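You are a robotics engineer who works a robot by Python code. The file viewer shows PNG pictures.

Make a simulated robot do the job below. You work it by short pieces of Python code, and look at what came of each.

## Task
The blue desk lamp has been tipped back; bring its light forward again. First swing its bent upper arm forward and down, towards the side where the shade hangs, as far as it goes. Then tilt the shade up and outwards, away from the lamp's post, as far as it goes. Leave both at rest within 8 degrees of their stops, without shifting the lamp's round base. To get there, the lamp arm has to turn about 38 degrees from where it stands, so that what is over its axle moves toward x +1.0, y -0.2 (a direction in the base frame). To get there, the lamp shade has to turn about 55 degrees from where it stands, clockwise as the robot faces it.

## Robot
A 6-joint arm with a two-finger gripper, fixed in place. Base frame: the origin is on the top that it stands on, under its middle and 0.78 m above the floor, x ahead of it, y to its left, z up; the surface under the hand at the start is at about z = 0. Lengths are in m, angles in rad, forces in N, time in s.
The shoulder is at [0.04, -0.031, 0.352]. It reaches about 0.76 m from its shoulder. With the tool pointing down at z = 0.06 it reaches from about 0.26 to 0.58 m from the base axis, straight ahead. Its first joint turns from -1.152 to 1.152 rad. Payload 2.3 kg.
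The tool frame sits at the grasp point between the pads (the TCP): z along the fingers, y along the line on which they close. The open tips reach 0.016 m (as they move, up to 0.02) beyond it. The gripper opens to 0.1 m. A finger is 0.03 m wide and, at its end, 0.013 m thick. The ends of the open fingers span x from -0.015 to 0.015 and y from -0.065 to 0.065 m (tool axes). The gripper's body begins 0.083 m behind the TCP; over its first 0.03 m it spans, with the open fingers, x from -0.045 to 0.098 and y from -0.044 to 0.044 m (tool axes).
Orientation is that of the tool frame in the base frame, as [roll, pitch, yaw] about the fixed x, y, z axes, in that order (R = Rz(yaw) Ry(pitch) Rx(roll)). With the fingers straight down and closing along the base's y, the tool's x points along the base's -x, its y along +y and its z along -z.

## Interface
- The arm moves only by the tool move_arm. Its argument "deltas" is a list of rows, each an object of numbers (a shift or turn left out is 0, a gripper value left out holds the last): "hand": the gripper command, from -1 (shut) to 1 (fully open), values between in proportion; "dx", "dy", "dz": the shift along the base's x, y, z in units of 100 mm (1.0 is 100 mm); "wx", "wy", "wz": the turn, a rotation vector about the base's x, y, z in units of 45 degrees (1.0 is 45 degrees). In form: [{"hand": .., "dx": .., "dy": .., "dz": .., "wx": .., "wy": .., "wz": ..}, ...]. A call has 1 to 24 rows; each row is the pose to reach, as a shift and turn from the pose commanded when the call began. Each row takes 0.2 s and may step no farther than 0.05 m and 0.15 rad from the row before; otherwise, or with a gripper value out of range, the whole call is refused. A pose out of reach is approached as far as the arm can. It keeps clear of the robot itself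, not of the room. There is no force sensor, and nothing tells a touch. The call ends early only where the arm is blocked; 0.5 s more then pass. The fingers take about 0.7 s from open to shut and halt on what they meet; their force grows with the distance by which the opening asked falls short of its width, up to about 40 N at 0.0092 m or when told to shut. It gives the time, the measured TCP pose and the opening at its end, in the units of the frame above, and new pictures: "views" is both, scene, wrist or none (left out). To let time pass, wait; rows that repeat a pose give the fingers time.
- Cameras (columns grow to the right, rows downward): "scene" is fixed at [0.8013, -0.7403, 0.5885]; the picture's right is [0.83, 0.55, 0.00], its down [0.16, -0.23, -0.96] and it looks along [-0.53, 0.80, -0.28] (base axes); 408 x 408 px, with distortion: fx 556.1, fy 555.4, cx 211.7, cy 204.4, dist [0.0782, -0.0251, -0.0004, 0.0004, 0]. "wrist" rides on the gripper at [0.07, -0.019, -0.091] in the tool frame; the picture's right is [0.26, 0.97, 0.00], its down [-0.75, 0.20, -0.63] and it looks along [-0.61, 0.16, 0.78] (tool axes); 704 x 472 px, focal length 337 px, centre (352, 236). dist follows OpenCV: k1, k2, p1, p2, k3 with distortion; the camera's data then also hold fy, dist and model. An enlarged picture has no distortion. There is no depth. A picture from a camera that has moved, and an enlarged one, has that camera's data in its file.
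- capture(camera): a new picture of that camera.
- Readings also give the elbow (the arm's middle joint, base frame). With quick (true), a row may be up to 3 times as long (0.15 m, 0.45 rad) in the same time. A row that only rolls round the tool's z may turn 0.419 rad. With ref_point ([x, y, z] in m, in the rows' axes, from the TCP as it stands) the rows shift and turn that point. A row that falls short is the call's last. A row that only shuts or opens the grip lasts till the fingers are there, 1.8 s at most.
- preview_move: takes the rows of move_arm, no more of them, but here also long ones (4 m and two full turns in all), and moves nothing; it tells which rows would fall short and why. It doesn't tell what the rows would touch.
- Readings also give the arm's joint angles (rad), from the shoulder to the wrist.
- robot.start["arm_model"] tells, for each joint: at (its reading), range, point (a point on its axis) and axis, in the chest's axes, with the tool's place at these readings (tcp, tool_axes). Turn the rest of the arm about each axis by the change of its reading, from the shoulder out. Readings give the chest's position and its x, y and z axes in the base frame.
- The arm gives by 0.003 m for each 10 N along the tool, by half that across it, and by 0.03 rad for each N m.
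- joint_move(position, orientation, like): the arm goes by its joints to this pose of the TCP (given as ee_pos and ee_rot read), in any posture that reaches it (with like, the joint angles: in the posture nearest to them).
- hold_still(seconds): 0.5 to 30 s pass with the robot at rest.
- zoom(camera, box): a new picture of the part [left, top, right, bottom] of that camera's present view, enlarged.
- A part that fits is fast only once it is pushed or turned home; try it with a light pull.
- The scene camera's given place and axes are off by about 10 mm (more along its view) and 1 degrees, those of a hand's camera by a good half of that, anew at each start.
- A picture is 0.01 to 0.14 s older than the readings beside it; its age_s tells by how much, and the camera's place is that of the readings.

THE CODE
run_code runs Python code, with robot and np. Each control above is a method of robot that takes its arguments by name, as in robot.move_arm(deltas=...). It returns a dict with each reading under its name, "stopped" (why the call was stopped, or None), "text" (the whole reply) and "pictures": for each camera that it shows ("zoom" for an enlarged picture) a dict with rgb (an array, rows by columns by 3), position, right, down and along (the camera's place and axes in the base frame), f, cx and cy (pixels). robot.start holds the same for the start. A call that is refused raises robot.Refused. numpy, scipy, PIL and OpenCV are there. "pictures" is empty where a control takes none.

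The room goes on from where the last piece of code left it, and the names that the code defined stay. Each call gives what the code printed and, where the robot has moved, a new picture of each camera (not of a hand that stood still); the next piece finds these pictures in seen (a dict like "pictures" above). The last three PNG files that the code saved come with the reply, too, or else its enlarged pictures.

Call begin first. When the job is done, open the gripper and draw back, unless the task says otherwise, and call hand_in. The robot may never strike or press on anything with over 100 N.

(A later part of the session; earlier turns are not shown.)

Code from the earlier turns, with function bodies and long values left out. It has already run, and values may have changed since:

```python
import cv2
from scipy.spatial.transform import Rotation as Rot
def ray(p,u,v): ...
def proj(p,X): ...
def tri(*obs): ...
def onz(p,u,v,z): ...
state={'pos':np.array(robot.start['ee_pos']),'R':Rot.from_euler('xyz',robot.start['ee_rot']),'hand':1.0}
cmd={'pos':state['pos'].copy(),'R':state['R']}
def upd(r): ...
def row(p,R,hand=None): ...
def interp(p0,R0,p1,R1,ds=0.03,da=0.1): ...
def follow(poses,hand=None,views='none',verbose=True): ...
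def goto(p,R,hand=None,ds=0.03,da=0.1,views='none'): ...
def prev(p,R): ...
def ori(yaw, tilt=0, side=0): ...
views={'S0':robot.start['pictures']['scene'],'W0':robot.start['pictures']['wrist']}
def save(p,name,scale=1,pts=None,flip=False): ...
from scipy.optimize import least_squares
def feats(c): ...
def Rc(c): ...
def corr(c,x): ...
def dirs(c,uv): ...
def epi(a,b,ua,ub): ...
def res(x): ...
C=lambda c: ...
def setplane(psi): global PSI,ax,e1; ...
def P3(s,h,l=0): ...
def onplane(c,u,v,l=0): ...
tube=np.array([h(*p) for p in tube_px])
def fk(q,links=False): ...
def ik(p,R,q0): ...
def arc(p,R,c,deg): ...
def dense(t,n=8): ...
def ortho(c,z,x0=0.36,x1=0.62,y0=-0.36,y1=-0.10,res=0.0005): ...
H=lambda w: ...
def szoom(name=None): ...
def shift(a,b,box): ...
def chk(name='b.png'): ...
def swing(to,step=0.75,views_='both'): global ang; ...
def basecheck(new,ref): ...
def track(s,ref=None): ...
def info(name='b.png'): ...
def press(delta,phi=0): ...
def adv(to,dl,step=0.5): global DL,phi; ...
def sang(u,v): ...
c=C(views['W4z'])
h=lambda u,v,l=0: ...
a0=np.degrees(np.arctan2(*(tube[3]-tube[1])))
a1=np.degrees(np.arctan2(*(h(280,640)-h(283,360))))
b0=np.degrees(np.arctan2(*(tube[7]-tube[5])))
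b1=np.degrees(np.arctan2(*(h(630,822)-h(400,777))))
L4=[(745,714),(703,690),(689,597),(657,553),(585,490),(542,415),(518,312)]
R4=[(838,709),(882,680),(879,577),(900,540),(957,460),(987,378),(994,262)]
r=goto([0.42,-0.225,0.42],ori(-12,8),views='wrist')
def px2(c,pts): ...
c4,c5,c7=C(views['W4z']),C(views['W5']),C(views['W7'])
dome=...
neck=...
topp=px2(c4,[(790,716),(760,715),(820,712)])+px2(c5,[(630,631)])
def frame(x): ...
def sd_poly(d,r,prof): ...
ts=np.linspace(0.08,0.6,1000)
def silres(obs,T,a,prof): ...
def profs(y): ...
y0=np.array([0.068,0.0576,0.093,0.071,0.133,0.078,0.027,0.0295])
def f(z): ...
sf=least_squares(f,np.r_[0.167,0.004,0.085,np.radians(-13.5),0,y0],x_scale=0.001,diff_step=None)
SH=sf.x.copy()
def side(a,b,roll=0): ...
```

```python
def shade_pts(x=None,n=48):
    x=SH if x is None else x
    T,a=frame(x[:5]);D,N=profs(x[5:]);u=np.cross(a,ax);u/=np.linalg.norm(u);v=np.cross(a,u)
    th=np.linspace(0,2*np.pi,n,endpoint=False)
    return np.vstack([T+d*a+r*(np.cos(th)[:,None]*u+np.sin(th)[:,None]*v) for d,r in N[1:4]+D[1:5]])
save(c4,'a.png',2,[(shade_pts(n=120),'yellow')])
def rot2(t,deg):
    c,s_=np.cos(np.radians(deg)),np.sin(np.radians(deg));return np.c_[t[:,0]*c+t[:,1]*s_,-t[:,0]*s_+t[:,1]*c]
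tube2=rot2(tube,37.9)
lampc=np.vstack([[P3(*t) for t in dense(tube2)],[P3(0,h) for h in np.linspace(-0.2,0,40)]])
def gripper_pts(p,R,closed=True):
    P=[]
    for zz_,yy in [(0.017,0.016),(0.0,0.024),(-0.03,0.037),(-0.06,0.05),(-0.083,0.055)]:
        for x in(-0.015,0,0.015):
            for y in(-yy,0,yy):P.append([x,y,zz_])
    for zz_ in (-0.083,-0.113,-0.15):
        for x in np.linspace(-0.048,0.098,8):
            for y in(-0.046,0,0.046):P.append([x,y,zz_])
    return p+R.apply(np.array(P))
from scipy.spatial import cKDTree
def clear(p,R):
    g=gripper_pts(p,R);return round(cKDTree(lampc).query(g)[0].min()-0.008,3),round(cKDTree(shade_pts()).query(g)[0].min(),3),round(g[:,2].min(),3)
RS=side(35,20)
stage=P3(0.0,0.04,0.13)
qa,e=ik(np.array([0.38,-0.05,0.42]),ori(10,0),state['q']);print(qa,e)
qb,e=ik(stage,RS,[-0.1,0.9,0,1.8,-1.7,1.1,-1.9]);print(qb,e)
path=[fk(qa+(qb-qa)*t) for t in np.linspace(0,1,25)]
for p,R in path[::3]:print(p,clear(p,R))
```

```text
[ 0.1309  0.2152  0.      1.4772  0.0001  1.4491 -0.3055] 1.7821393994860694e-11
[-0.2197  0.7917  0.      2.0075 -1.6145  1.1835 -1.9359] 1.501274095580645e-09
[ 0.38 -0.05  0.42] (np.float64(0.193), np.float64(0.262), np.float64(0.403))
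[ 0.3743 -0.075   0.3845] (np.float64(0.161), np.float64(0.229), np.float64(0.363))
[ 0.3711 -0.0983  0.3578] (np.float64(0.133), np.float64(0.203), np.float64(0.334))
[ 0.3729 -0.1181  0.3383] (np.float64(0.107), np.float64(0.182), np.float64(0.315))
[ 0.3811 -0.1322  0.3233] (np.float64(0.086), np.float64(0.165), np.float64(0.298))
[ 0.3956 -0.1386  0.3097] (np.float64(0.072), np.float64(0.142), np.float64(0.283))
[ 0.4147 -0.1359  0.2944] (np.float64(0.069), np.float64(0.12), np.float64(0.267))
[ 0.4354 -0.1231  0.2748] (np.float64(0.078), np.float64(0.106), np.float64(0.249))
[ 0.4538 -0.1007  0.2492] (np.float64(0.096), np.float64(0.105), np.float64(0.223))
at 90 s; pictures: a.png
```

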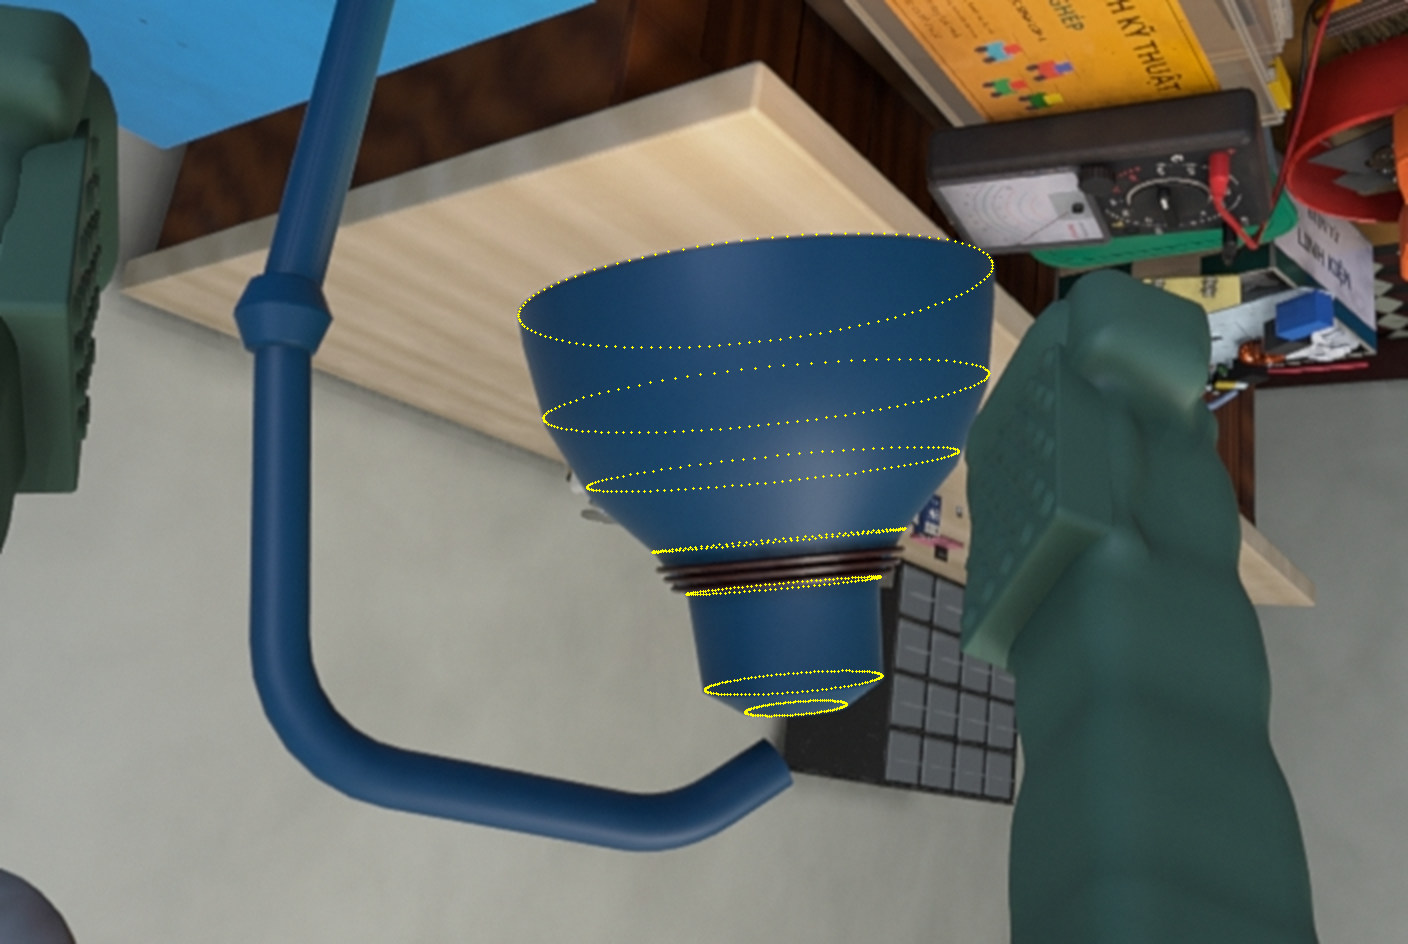

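```python
goto([0.38,-0.05,0.42],ori(10,0),hand=-1)
path=[fk(qa+(qb-qa)*t) for t in np.linspace(0,1,37)][1:]
r=follow(path,hand=-1,views='both')
w=C(r['pictures']['wrist']);save(w,'a.png',2,[(shade_pts(),'yellow'),(lampc,'red')])
```

```text
t 92.1 pos [ 0.377  -0.0477  0.4189] err [-0.003   0.0023 -0.0011] rerr [-0.0006 -0.0001  0.0051] w 0.0 q [0.126, 0.206, 0.0, 1.492, -0.002, 1.442, -0.302]
t 100.1 pos [ 0.453  -0.0997  0.2489] err [-0.0008  0.001  -0.0003] rerr [ 0.0014 -0.0005 -0.0022] w 0.0 q [-0.22, 0.789, 0.0, 2.011, -1.613, 1.182, -1.934]
at 100 s; pictures: scene, wrist, a.png
```

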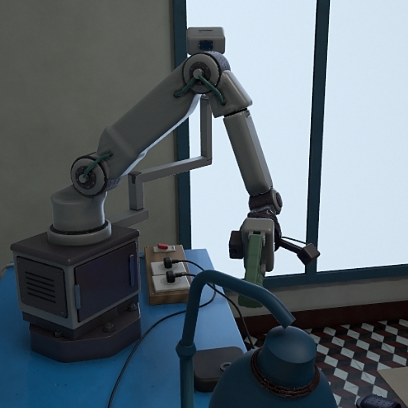

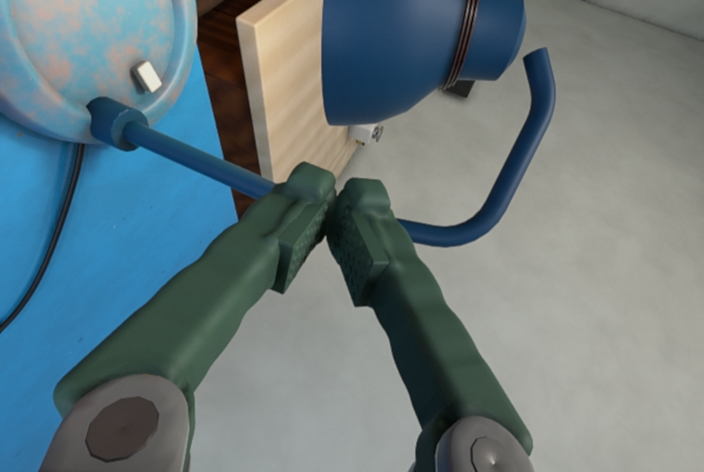

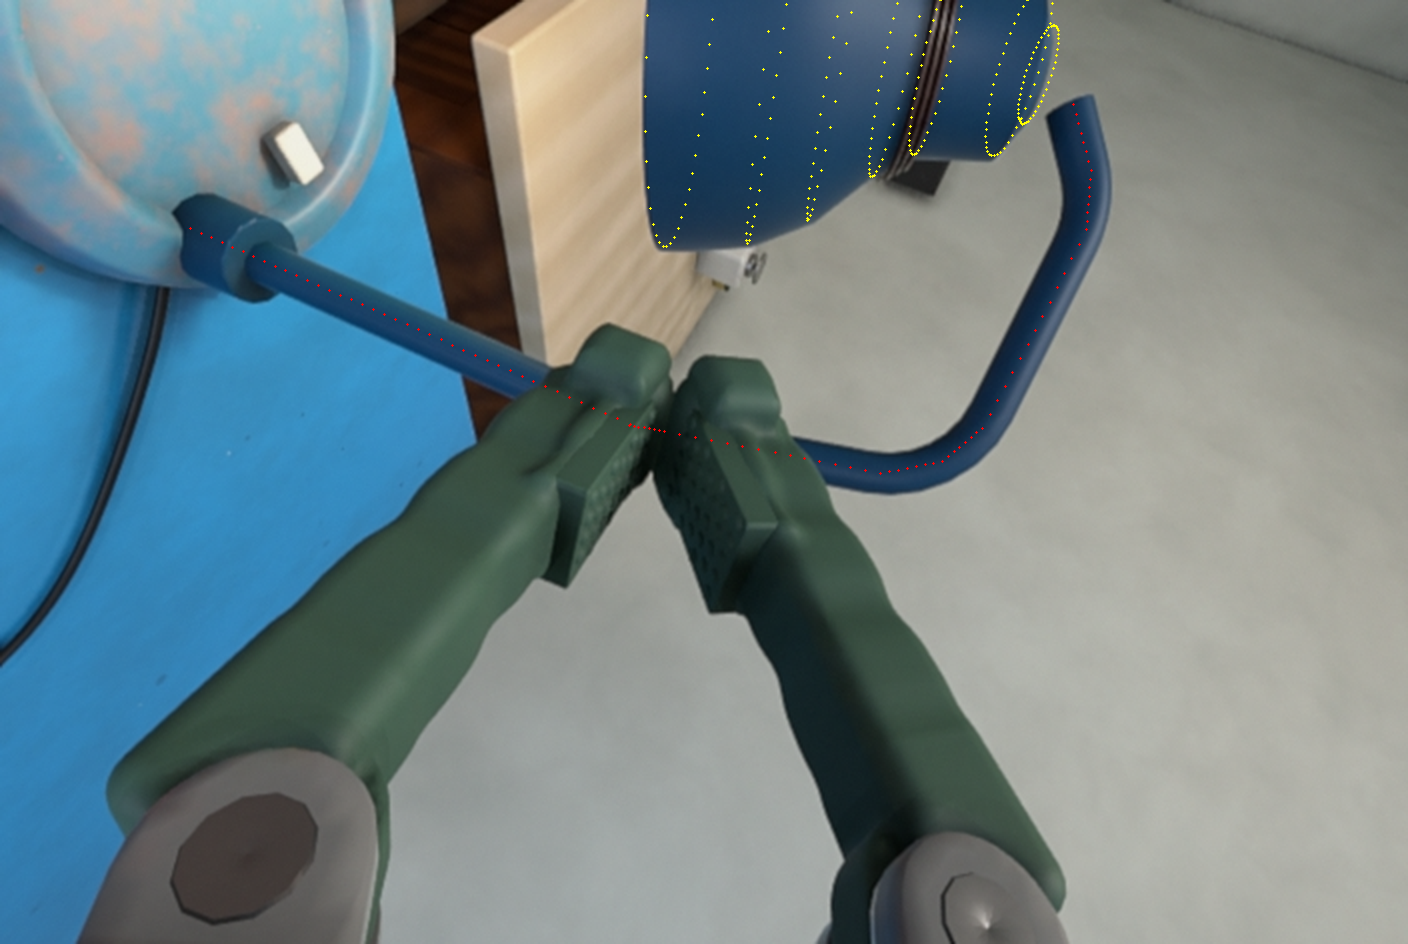

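```python
HG=np.array([0.168,0.092]);ct=np.array([0.0135,0,0.0135])
T0,A0=frame(SH[:5]);D0,N0=profs(SH[5:])
nb=-e1-(-e1@A0)*A0;nb/=np.linalg.norm(nb)
def rad(d): return np.interp(d,[p[0] for p in D0[1:5]],[p[1] for p in D0[1:5]])
def srot(X,th): Hh=P3(*HG);return Hh+Rot.from_rotvec(-ax*np.radians(th)).apply(X-Hh)
def ppose(th,gap=0.0):
    d=0.092+0.014*np.clip(th,0,55)/55
    X=srot(T0+d*A0+(rad(d)+gap)*nb,th)
    R=Rot.from_rotvec(-ax*np.radians(0.4*th))*side(35,20)
    return X-R.apply(ct),R
def shade_sd(P,th):
    X=srot(P,-th)-T0;d=X@A0;r=np.linalg.norm(X-d[:,None]*A0,axis=1)
    return np.minimum(sd_poly(d,r,D0),sd_poly(d,r,N0))
q=state['q']
for th in [0,10,20,30,40,50,58]:
    p,R=ppose(th);q,e=ik(p,R,q);g=gripper_pts(p,R)
    print(th,p,q,round(e,4),'post/tube',clear(p,R)[0],'shade (shaft, body)',shade_sd(g[18:45],th).min().round(3),shade_sd(g[45:],th).min().round(3))
p,R=ppose(0,0.008)
mid=p+0.06*ax-0.01*e1
for a_,b_ in interp(cmd['pos'],cmd['R'],mid,R,0.03)+interp(mid,R,p,R,0.01): print(clear(a_,b_),shade_sd(gripper_pts(a_,b_),0).min().round(3),end='; ')
```

```text
0 [ 0.4881 -0.2325  0.2268] [ 0.1157  0.9025  0.      1.8591 -1.9223  1.0605 -1.9506] 0.0 post/tube 0.021 shade (shaft, body) 0.027 0.069
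10 [ 0.5018 -0.2353  0.2089] [ 0.1174  0.9944  0.      1.7893 -1.9708  1.0994 -1.8563] 0.0 post/tube 0.029 shade (shaft, body) 0.03 0.069
20 [ 0.5188 -0.2389  0.1937] [ 0.12    1.0853  0.      1.6918 -2.0028  1.1298 -1.7947] 0.0 post/tube 0.024 shade (shaft, body) 0.031 0.066
30 [ 0.5383 -0.243   0.1817] [ 0.1231  1.1733  0.      1.5702 -2.022   1.1495 -1.7613] 0.0 post/tube 0.029 shade (shaft, body) 0.03 0.064
40 [ 0.56   -0.2475  0.1735] [ 0.1264  1.2587  0.      1.4262 -2.0312  1.1582 -1.7526] 0.0 post/tube 0.043 shade (shaft, body) 0.028 0.062
50 [ 0.5829 -0.2524  0.1693] [ 0.1299  1.3432  0.      1.2596 -2.0315  1.1559 -1.7666] 0.0 post/tube 0.062 shade (shaft, body) 0.026 0.06
58 [ 0.6014 -0.2563  0.1697] [ 0.1326  1.4091  0.      1.113  -2.0258  1.147  -1.7925] 0.0 post/tube 0.074 shade (shaft, body) 0.022 0.057
(np.float64(0.075), np.float64(0.08), np.float64(0.216)) 0.079; (np.float64(0.058), np.float64(0.054), np.float64(0.209)) 0.054; (np.float64(0.048), np.float64(0.029), np.float64(0.202)) 0.029; (np.float64(0.043), np.float64(0.025), np.float64(0.202)) 0.023; (np.float64(0.038), np.float64(0.02), np.float64(0.202)) 0.018; (np.float64(0.033), np.float64(0.016), np.float64(0.202)) 0.013; (np.float64(0.029), np.float64(0.012), np.float64(0.202)) 0.009; (np.float64(0.025), np.float64(0.009), np.float64(0.202)) 0.005; (np.float64(0.019), np.float64(0.007), np.float64(0.202)) 0.003; (np.float64(0.014), np.float64(0.005), np.float64(0.202)) 0.001;
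at 100 s; pictures: none, as the robot has not moved
```

```python
p,R=ppose(0,0.011)
goto(p+0.06*ax-0.008*e1,R,hand=-1,ds=0.02)
r=goto(p,R,hand=-1,ds=0.008,views='both')
w=C(r['pictures']['wrist']);save(w,'a.png',2,[(shade_pts(),'yellow'),(lampc,'red'),((state['pos']+state['R'].apply(ct))[None],'white')])
s=szoom('b.png');print(track(s,views['rest2']),shift(views['rest2'],s,(270,350,350,392)))
```

```text
t 101.3 pos [ 0.4823 -0.1706  0.2306] err [-0.0004 -0.0005  0.0009] rerr [ 0.0046 -0.0003 -0.0042] w 0.0 q [-0.035, 0.88, 0.0, 1.901, -1.778, 1.115, -1.948]
t 103.3 pos [ 0.478  -0.2298  0.2288] err [ 0.0003  0.0007 -0.0009] rerr [ 0.005  -0.0012 -0.0022] w 0.0 q [0.113, 0.874, 0.0, 1.915, -1.932, 1.068, -1.918]
(np.float64(0.01), array([ 0.02, -0.07])) [0.01 0.   0.99]
at 103 s; pictures: scene, wrist, a.png, b.png
```

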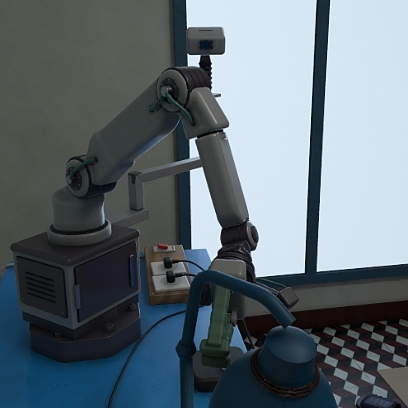

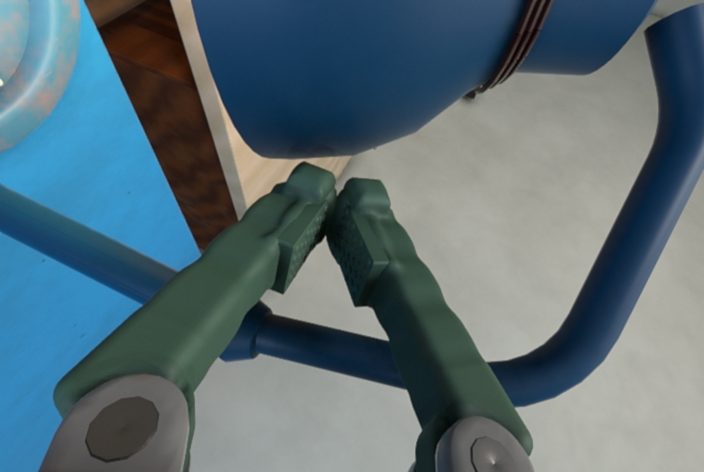

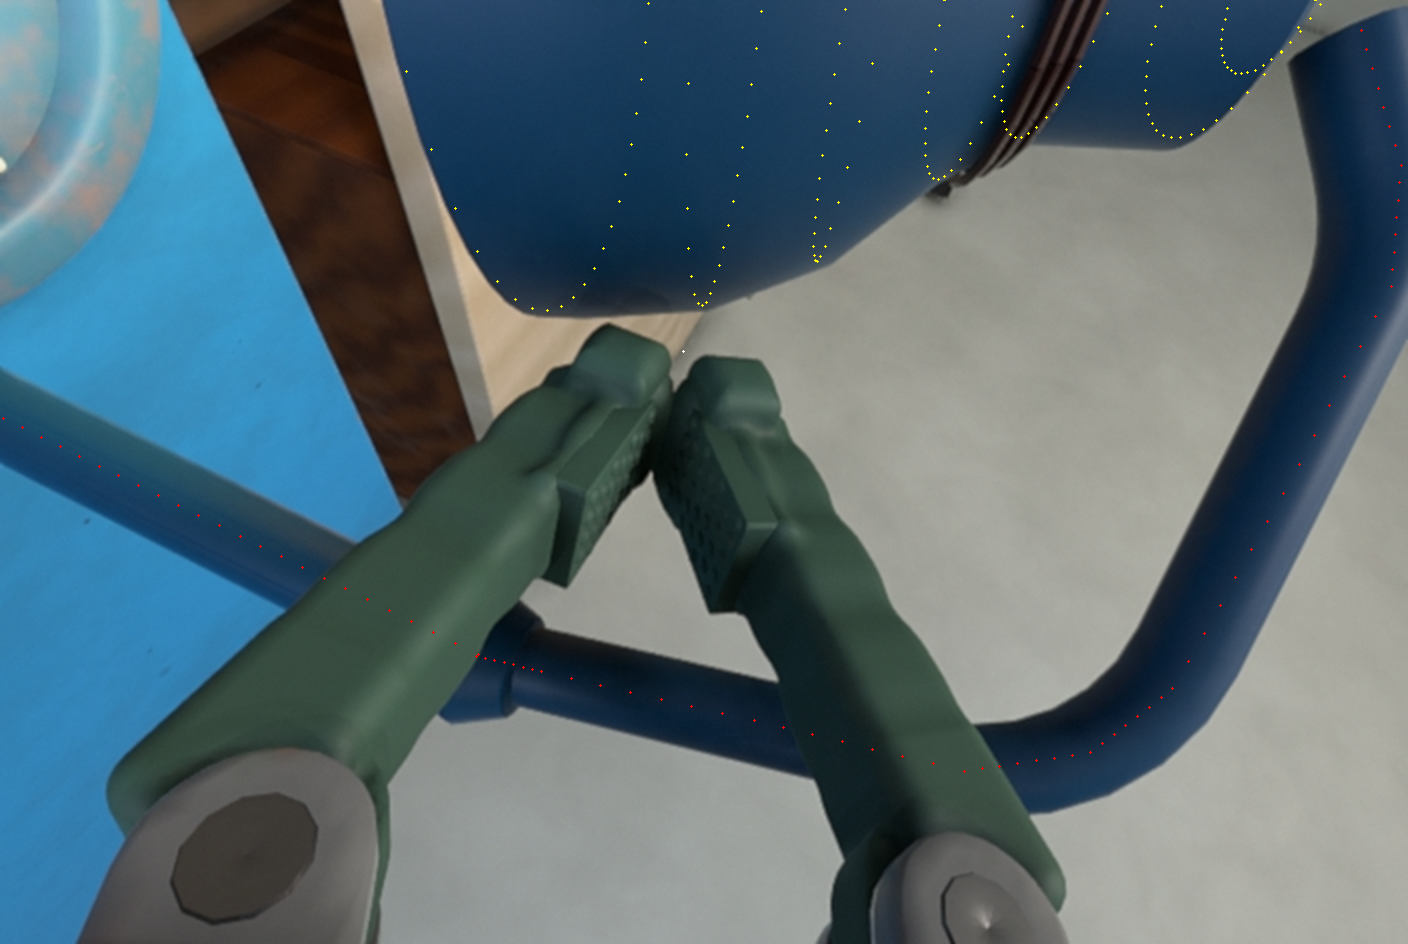

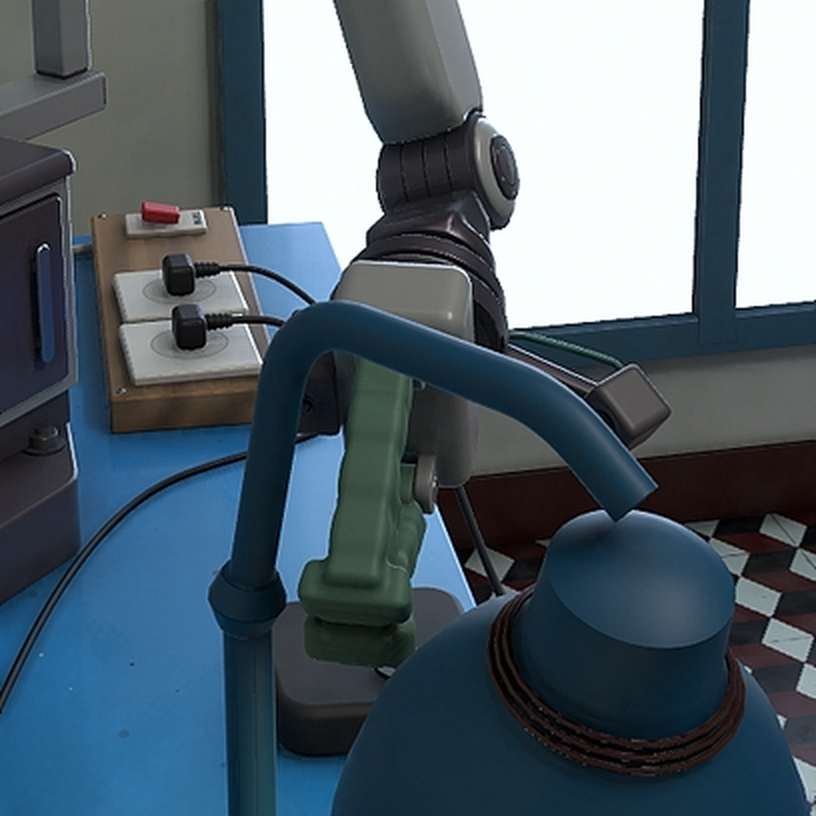

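```python
def ppose(th,gap=0.0):
    d=0.092+0.008*np.clip(th,0,55)/55
    X=srot(T0+d*A0+(rad(d)+gap)*nb,th)
    R=Rot.from_rotvec(-ax*np.radians(0.4*th))*side(35,20)
    return X-R.apply(ct),R
TH=0.;GAP=0.011
def mon(name='b.png'):
    s=szoom(name);e=state['pos']-cmd['pos'];R2=views['rest2']
    post=shift(R2,s,(104,330,146,400))[0];kn=shift(R2,s,(100,275,146,322))[:2];ring=shift(R2,s,(270,350,350,392))
    print('   give',np.round([e@e1*1e3,e@ax*1e3,e[2]*1e3],1),'post',post,'knuckle',kn,'arm',shift(R2,s,(118,190,152,260))[:2],'ring',ring)
    return s,post
def push(to,gap,step=0.6):
    global TH,GAP
    n=max(2,int(np.ceil(abs(to-TH)/step)))
    r=follow([ppose(a,g) for a,g in zip(np.linspace(TH,to,n+1)[1:],np.linspace(GAP,gap,n+1)[1:])],hand=-1,verbose=False,views='wrist')
    TH=to;GAP=gap;print('th',TH,'gap',gap);return (r,)+mon()
for th,g in [(0,0.0085),(1,0.0085),(2,0.0085),(3,0.0085),(4,0.0085)]:
    r,s,post=push(th,g)
    if abs(post)>0.8: break
```

```text
th 0 gap 0.0085
   give [-1.5  0.7 -1.2] post 0.01 knuckle [ 0.09 -0.09] arm [-0.    0.02] ring [0.01 0.   0.99]
th 1 gap 0.0085
   give [-0.8  0.5 -0.6] post 0.01 knuckle [ 0.09 -0.09] arm [ 0.   -0.01] ring [0.01 0.   0.99]
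th 2 gap 0.0085
   give [-2.2  0.2  0.5] post 0.01 knuckle [ 0.09 -0.09] arm [-0.03  0.18] ring [0.01 0.   0.99]
th 3 gap 0.0085
   give [-0.5  0.5  0.3] post 0.01 knuckle [ 0.09 -0.08] arm [-0.04  0.25] ring [0.01 0.   0.99]
th 4 gap 0.0085
   give [-0.2  0.7  0.9] post 0.01 knuckle [ 0.09 -0.09] arm [-0.08  0.25] ring [-0.02  0.01  0.96]
at 107 s; pictures: scene, wrist, b.png
```

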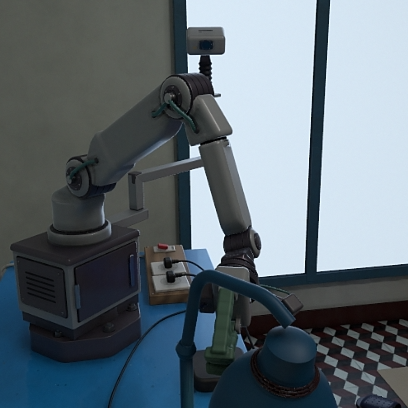

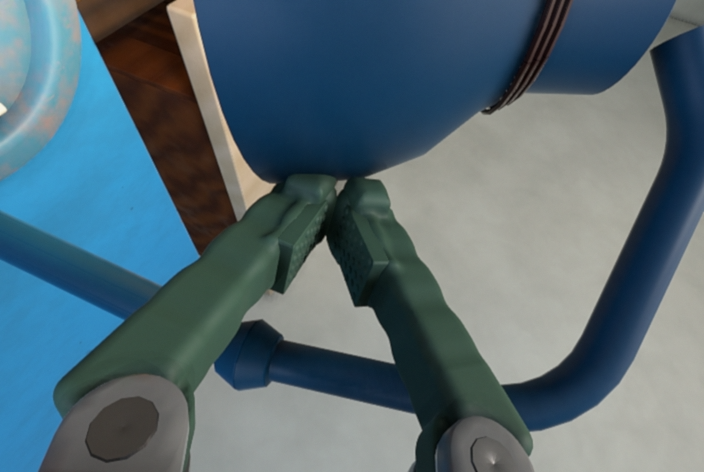

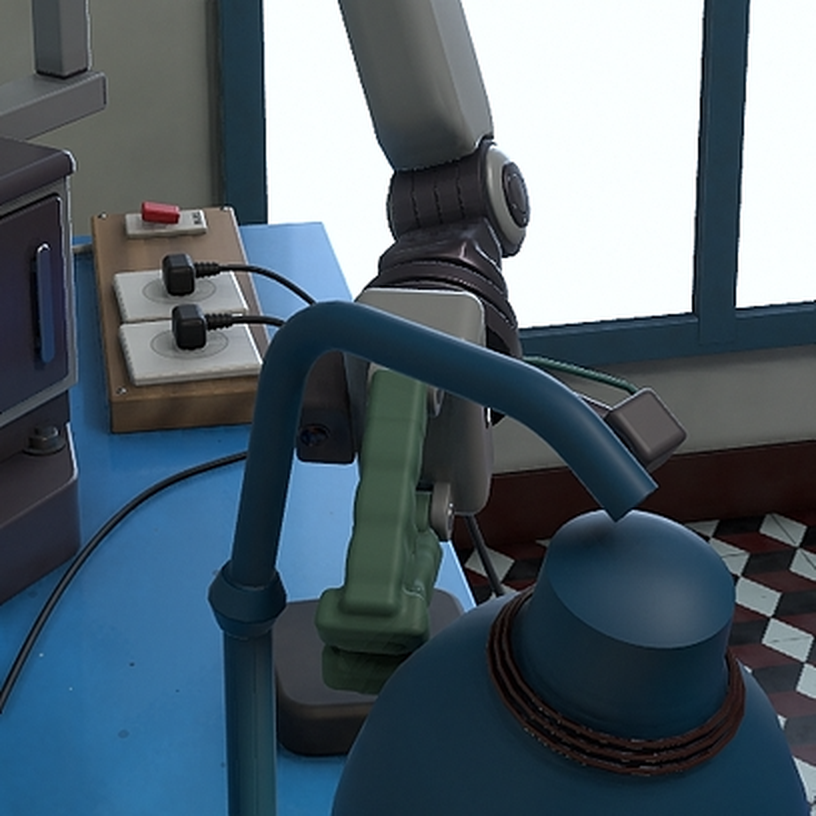

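```python
zz=robot.zoom(camera='wrist',box=[230,110,430,250])['pictures']['zoom'];save(C(zz),'a.png',2,[(shade_pts(n=200),'yellow')])
for th,g in [(5,0.0085),(6,0.0085)]:
    r,s,post=push(th,g)
    if abs(post)>0.8: break
zz=robot.zoom(camera='wrist',box=[230,110,430,250])['pictures']['zoom'];save(C(zz),'c.png',2,[(shade_pts(n=200),'yellow')])
```

```text
th 5 gap 0.0085
   give [-0.6  0.3  1.9] post 0.02 knuckle [ 0.1  -0.07] arm [-0.08  0.29] ring [0.02 0.08 0.79]
th 6 gap 0.0085
   give [-3.   0.8  0.9] post 0.04 knuckle [ 0.09 -0.06] arm [-1.97 12.  ] ring [1.24 0.63 0.57]
at 108 s; pictures: scene, wrist, a.png, b.png, c.png
```

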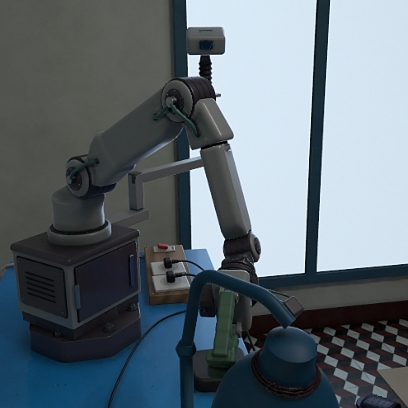

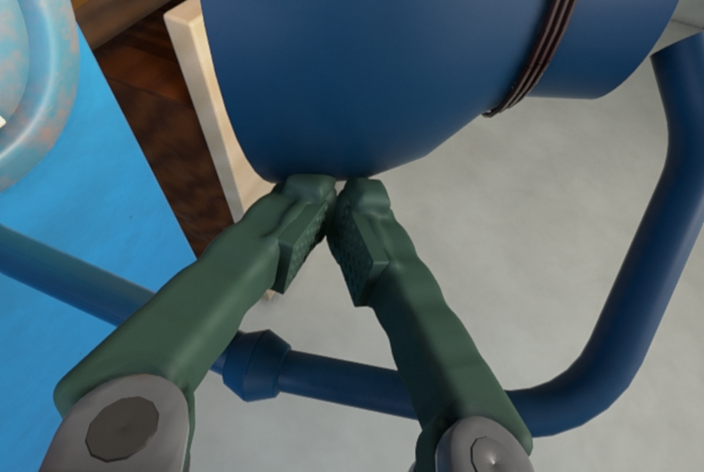

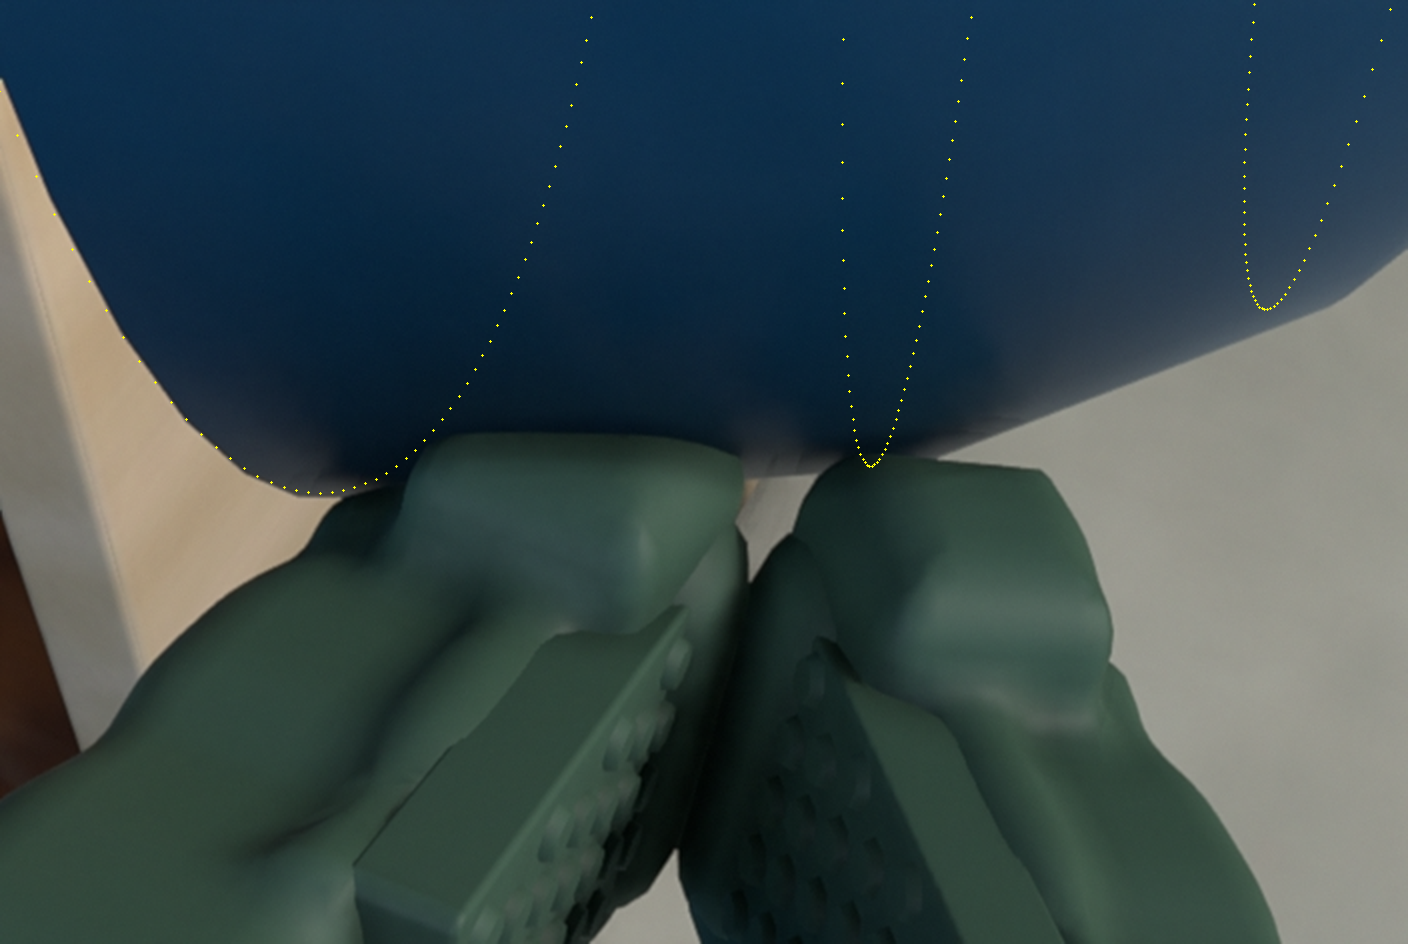

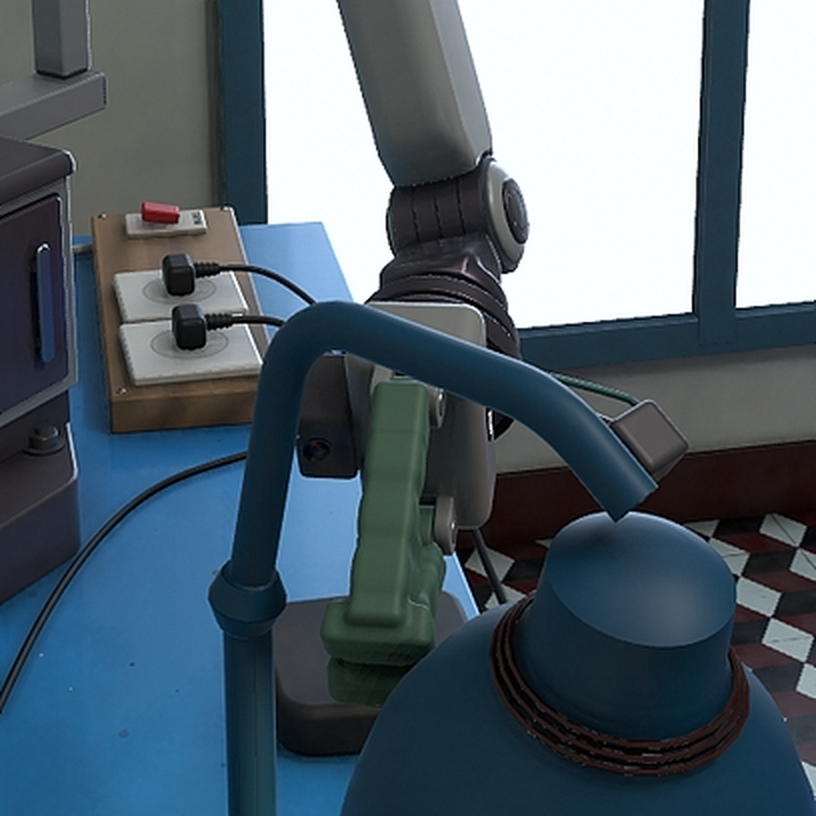

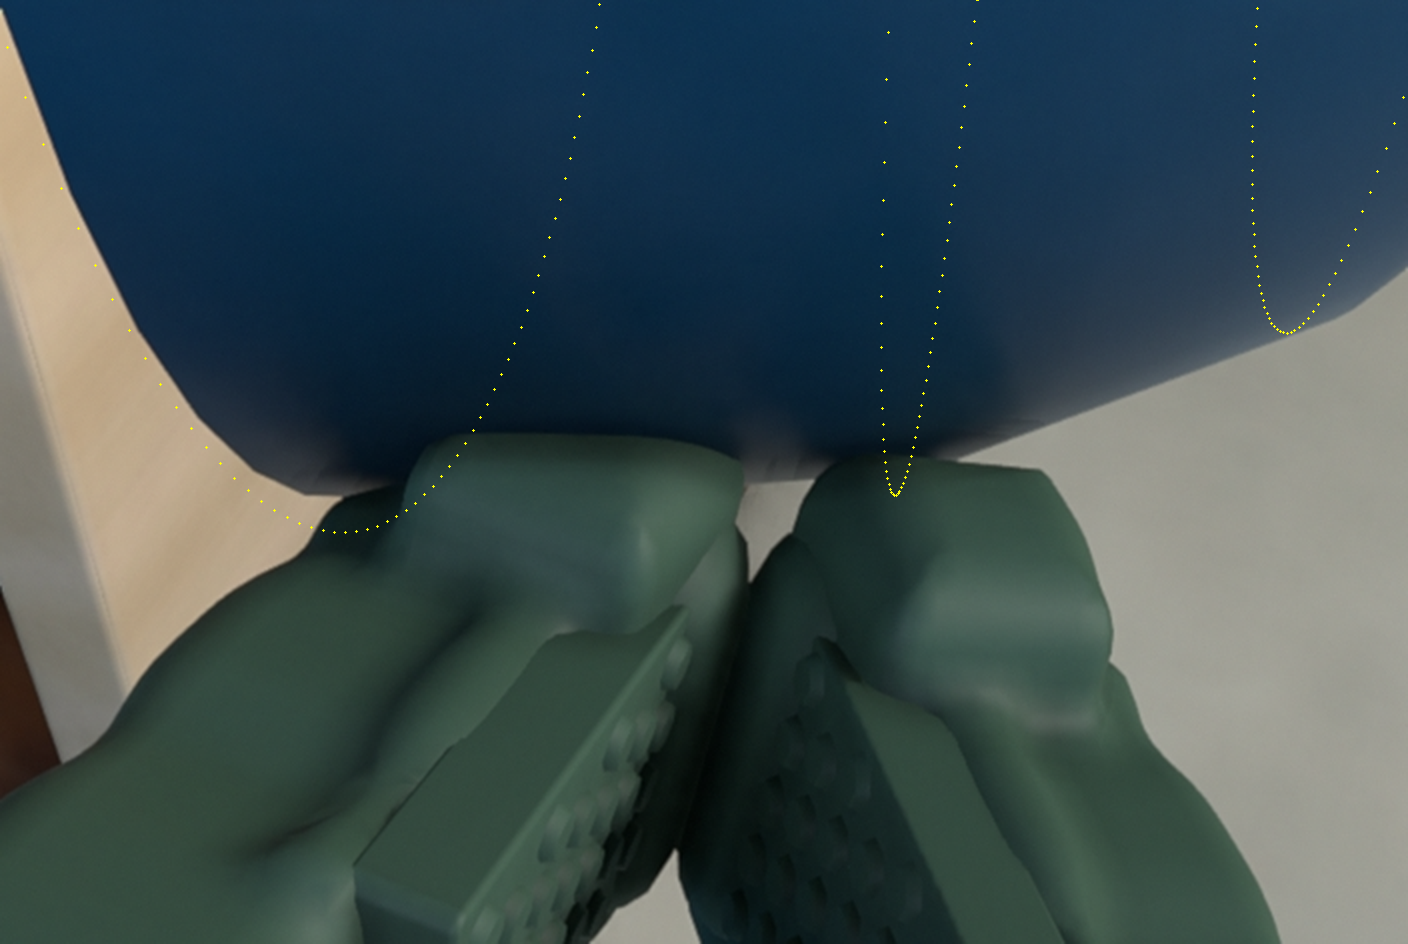

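```python
from scipy.spatial import ConvexHull
from scipy.ndimage import map_coordinates,gaussian_filter
def shade_at(x,n=120):
    return srot(shade_pts(n=n),x[0])+x[1]*e1+np.array([0,0,x[2]])
fmask=np.full((472,704),255,np.uint8)
cv2.fillPoly(fmask,[np.array([[262,180],[298,152],[392,168],[400,215],[545,440],[545,472],[40,472],[45,390]])],0)
def fitshade(c,th0,name=None,m=None,x0=None):
    m=fmask if m is None else m
    im=np.array(c['rgb']).astype(float);bl=gaussian_filter((im[...,2]-im[...,0])/(im.sum(2)+30),0.8)
    x=np.array([th0,0,0.]) if x0 is None else np.array(x0,float);n=120
    for W in (22,12,5,3):
        P=shade_at(x);uv=proj(c,P);obs=[]
        for part in (np.arange(0,3*n),np.arange(3*n,7*n)):
            hv=part[ConvexHull(uv[part]).vertices]
            for i,j in zip(hv,np.roll(hv,-1)):
                if i//n==j//n and i//n in (2,3): continue
                e=uv[j]-uv[i];L_=np.linalg.norm(e);nn=np.array([e[1],-e[0]])/L_
                k=max(1,int(L_/8))
                for t in (np.arange(k)+.5)/k:
                    p=uv[i]+t*e
                    if not(4<p[0]<im.shape[1]-4 and 4<p[1]<im.shape[0]-4) or m[int(p[1]),int(p[0])]==0: continue
                    o=np.arange(-W,W+.1,0.25);Q=p+o[:,None]*nn;v=map_coordinates(bl,[Q[:,1],Q[:,0]],order=1,mode='nearest')
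                    g=-np.gradient(v)*4;b=g.argmax()
                    if g[b]>0.02 and 0<b<len(o)-1: obs.append((i,j,t,nn,Q[b],min(1,L_/8)**.5))
        I,J,Tt,Nn,Q,Wt=[np.array(a) for a in zip(*obs)]
        def f(y):
            uv=proj(c,shade_at(y));return np.sum((uv[I]*(1-Tt[:,None])+uv[J]*Tt[:,None]-Q)*Nn,1)*Wt
        so=least_squares(f,x,loss='soft_l1',f_scale=1,x_scale=[1,0.002,0.002]);x=so.x
    if name: save(c,name,2,[(shade_at(x,60),'yellow'),(lampc,'red')])
    return x,len(obs),np.median(np.abs(so.fun)).round(2)
print(fitshade(C(r['pictures']['wrist']),1.3))
# same pose expressed on the arc, then go on
TH=6.;GAP=0.0085
for th,g in [(7,0.004),(8,0.0),(11,-0.001),(14,-0.001)]:
    r,s,post=push(th,g);print('   shade',fitshade(C(r['pictures']['wrist']),th-max(g,0)*500,'a.png'))
    if abs(post)>0.8: break
```

```text
(array([ 0.8918, -0.0004,  0.001 ]), 66, np.float64(0.51))
th 7 gap 0.004
   give [-2.2  0.9  0.5] post 0.07 knuckle [ 0.08 -0.03] arm [-0.    0.07] ring [1.87 0.88 0.62]
   shade (array([3.9582, 0.0001, 0.0006]), 74, np.float64(0.33))
th 8 gap 0.0
   give [-2.9  0.6 -0.3] post 0.1 knuckle [0.06 0.01] arm [0.04 0.05] ring [1.74 1.14 0.54]
   shade (array([ 7.0592, -0.0008, -0.0006]), 80, np.float64(0.52))
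th 11 gap -0.001
   give [-2.1 -0.8  1. ] post 0.13 knuckle [0.04 0.03] arm [0.04 0.06] ring [1.26 1.   0.52]
   shade (array([10.924 , -0.0005, -0.0009]), 81, np.float64(0.68))
th 14 gap -0.001
   give [-1.7  1.7  0.3] post 0.14 knuckle [0.04 0.04] arm [0.04 0.05] ring [1.07 1.08 0.51]
   shade (array([13.9676, -0.003 , -0.0009]), 79, np.float64(0.63))
at 113 s; pictures: scene, wrist, b.png, a.png
```

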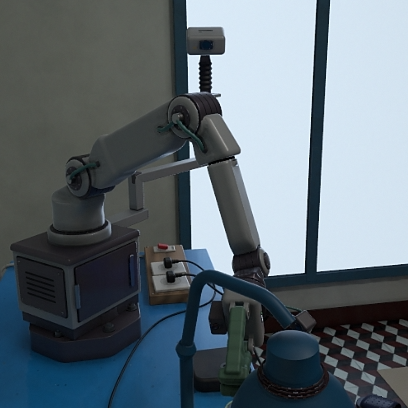

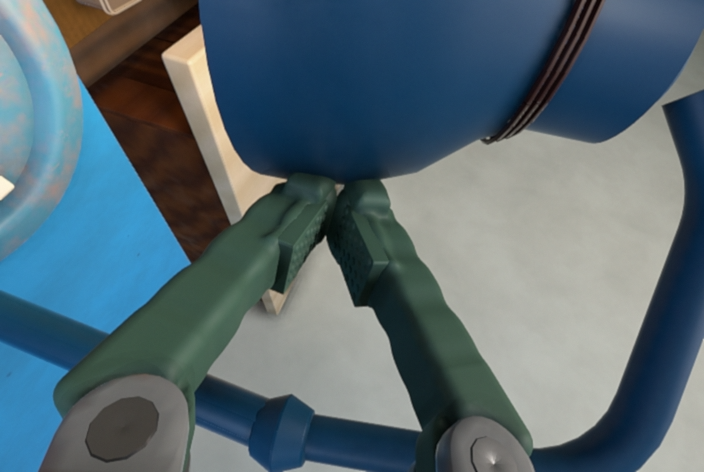

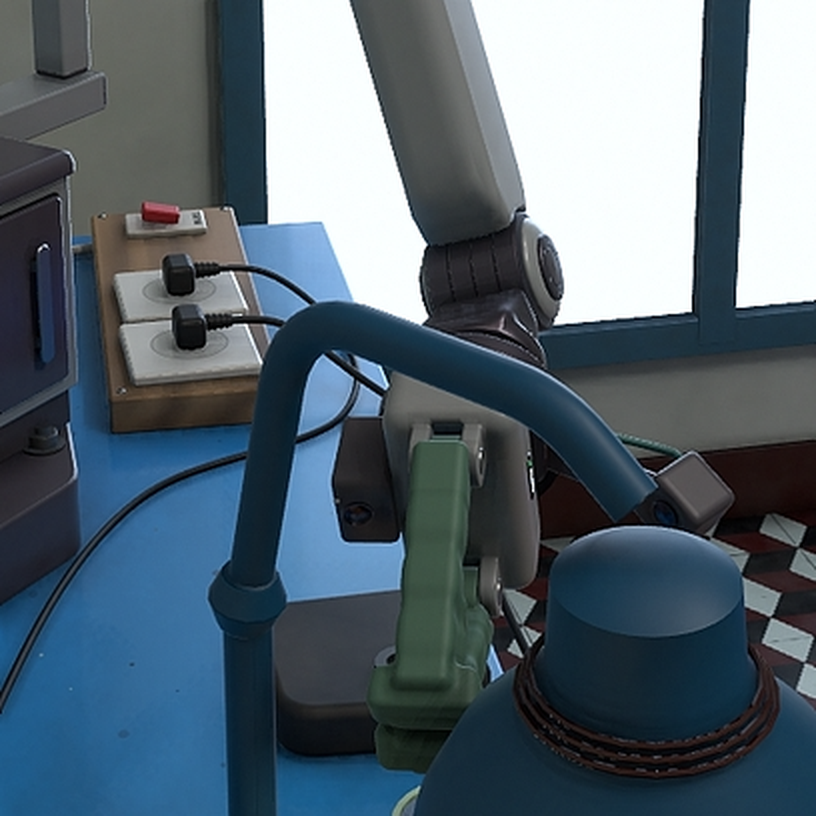

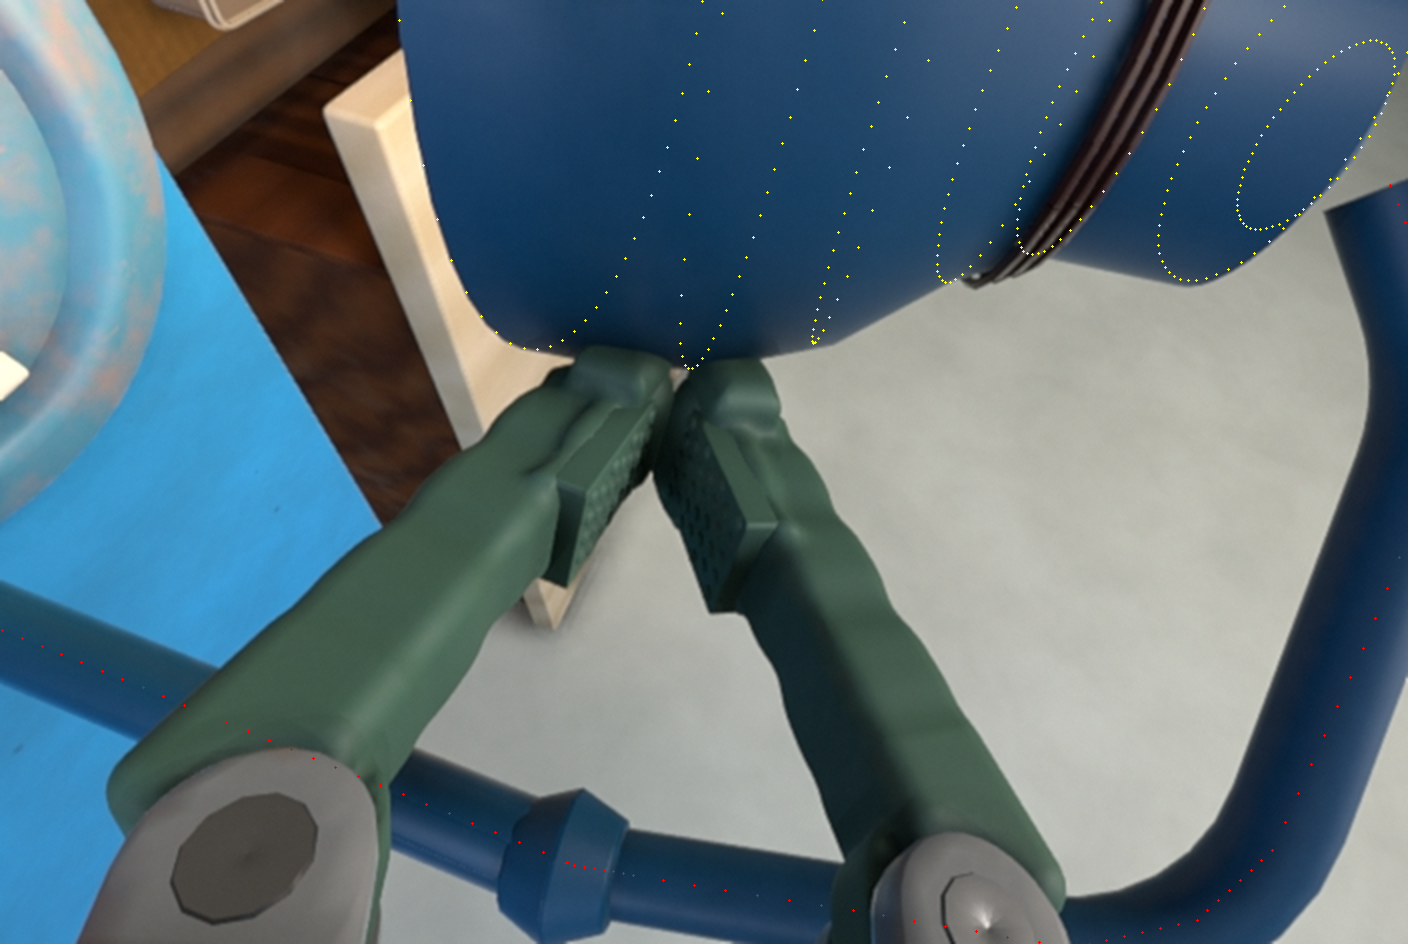

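```python
HG=np.array([0.170,0.085])
for th in [18,22,26,30,35]:
    r,s,post=push(th,-0.001);x,n_,m_=fitshade(C(r['pictures']['wrist']),th,'a.png');print('   shade',x,n_,m_)
    if abs(post)>0.8 or abs(x[0]-th)>4: break
```

```text
th 18 gap -0.001
   give [-0.9  0.2  0.4] post 0.16 knuckle [0.04 0.05] arm [0.07 0.14] ring [1.68 1.18 0.5 ]
   shade [17.6439 -0.0018  0.0014] 74 0.62
th 22 gap -0.001
   give [-1.9  0.8  0.8] post 0.17 knuckle [0.05 0.07] arm [0.06 0.11] ring [3.61 1.8  0.42]
   shade [21.2936 -0.0001 -0.    ] 70 0.86
th 26 gap -0.001
   give [-0.8 -0.2  0.9] post 0.18 knuckle [0.06 0.07] arm [0.07 0.15] ring [1.82 0.86 0.38]
   shade [25.7407 -0.0002  0.0004] 62 0.95
th 30 gap -0.001
   give [ 0.  -0.5 -0.6] post 0.18 knuckle [0.07 0.08] arm [0.08 0.16] ring [9.29 4.91 0.31]
   shade [30.3332 -0.0009 -0.0006] 66 0.44
th 35 gap -0.001
   give [-1.9 -0.6 -1.2] post 0.19 knuckle [0.08 0.1 ] arm [0.09 0.19] ring [9.02 3.98 0.19]
   shade [35.1787 -0.0011 -0.0008] 64 0.49
at 122 s; pictures: scene, wrist, b.png, a.png
```

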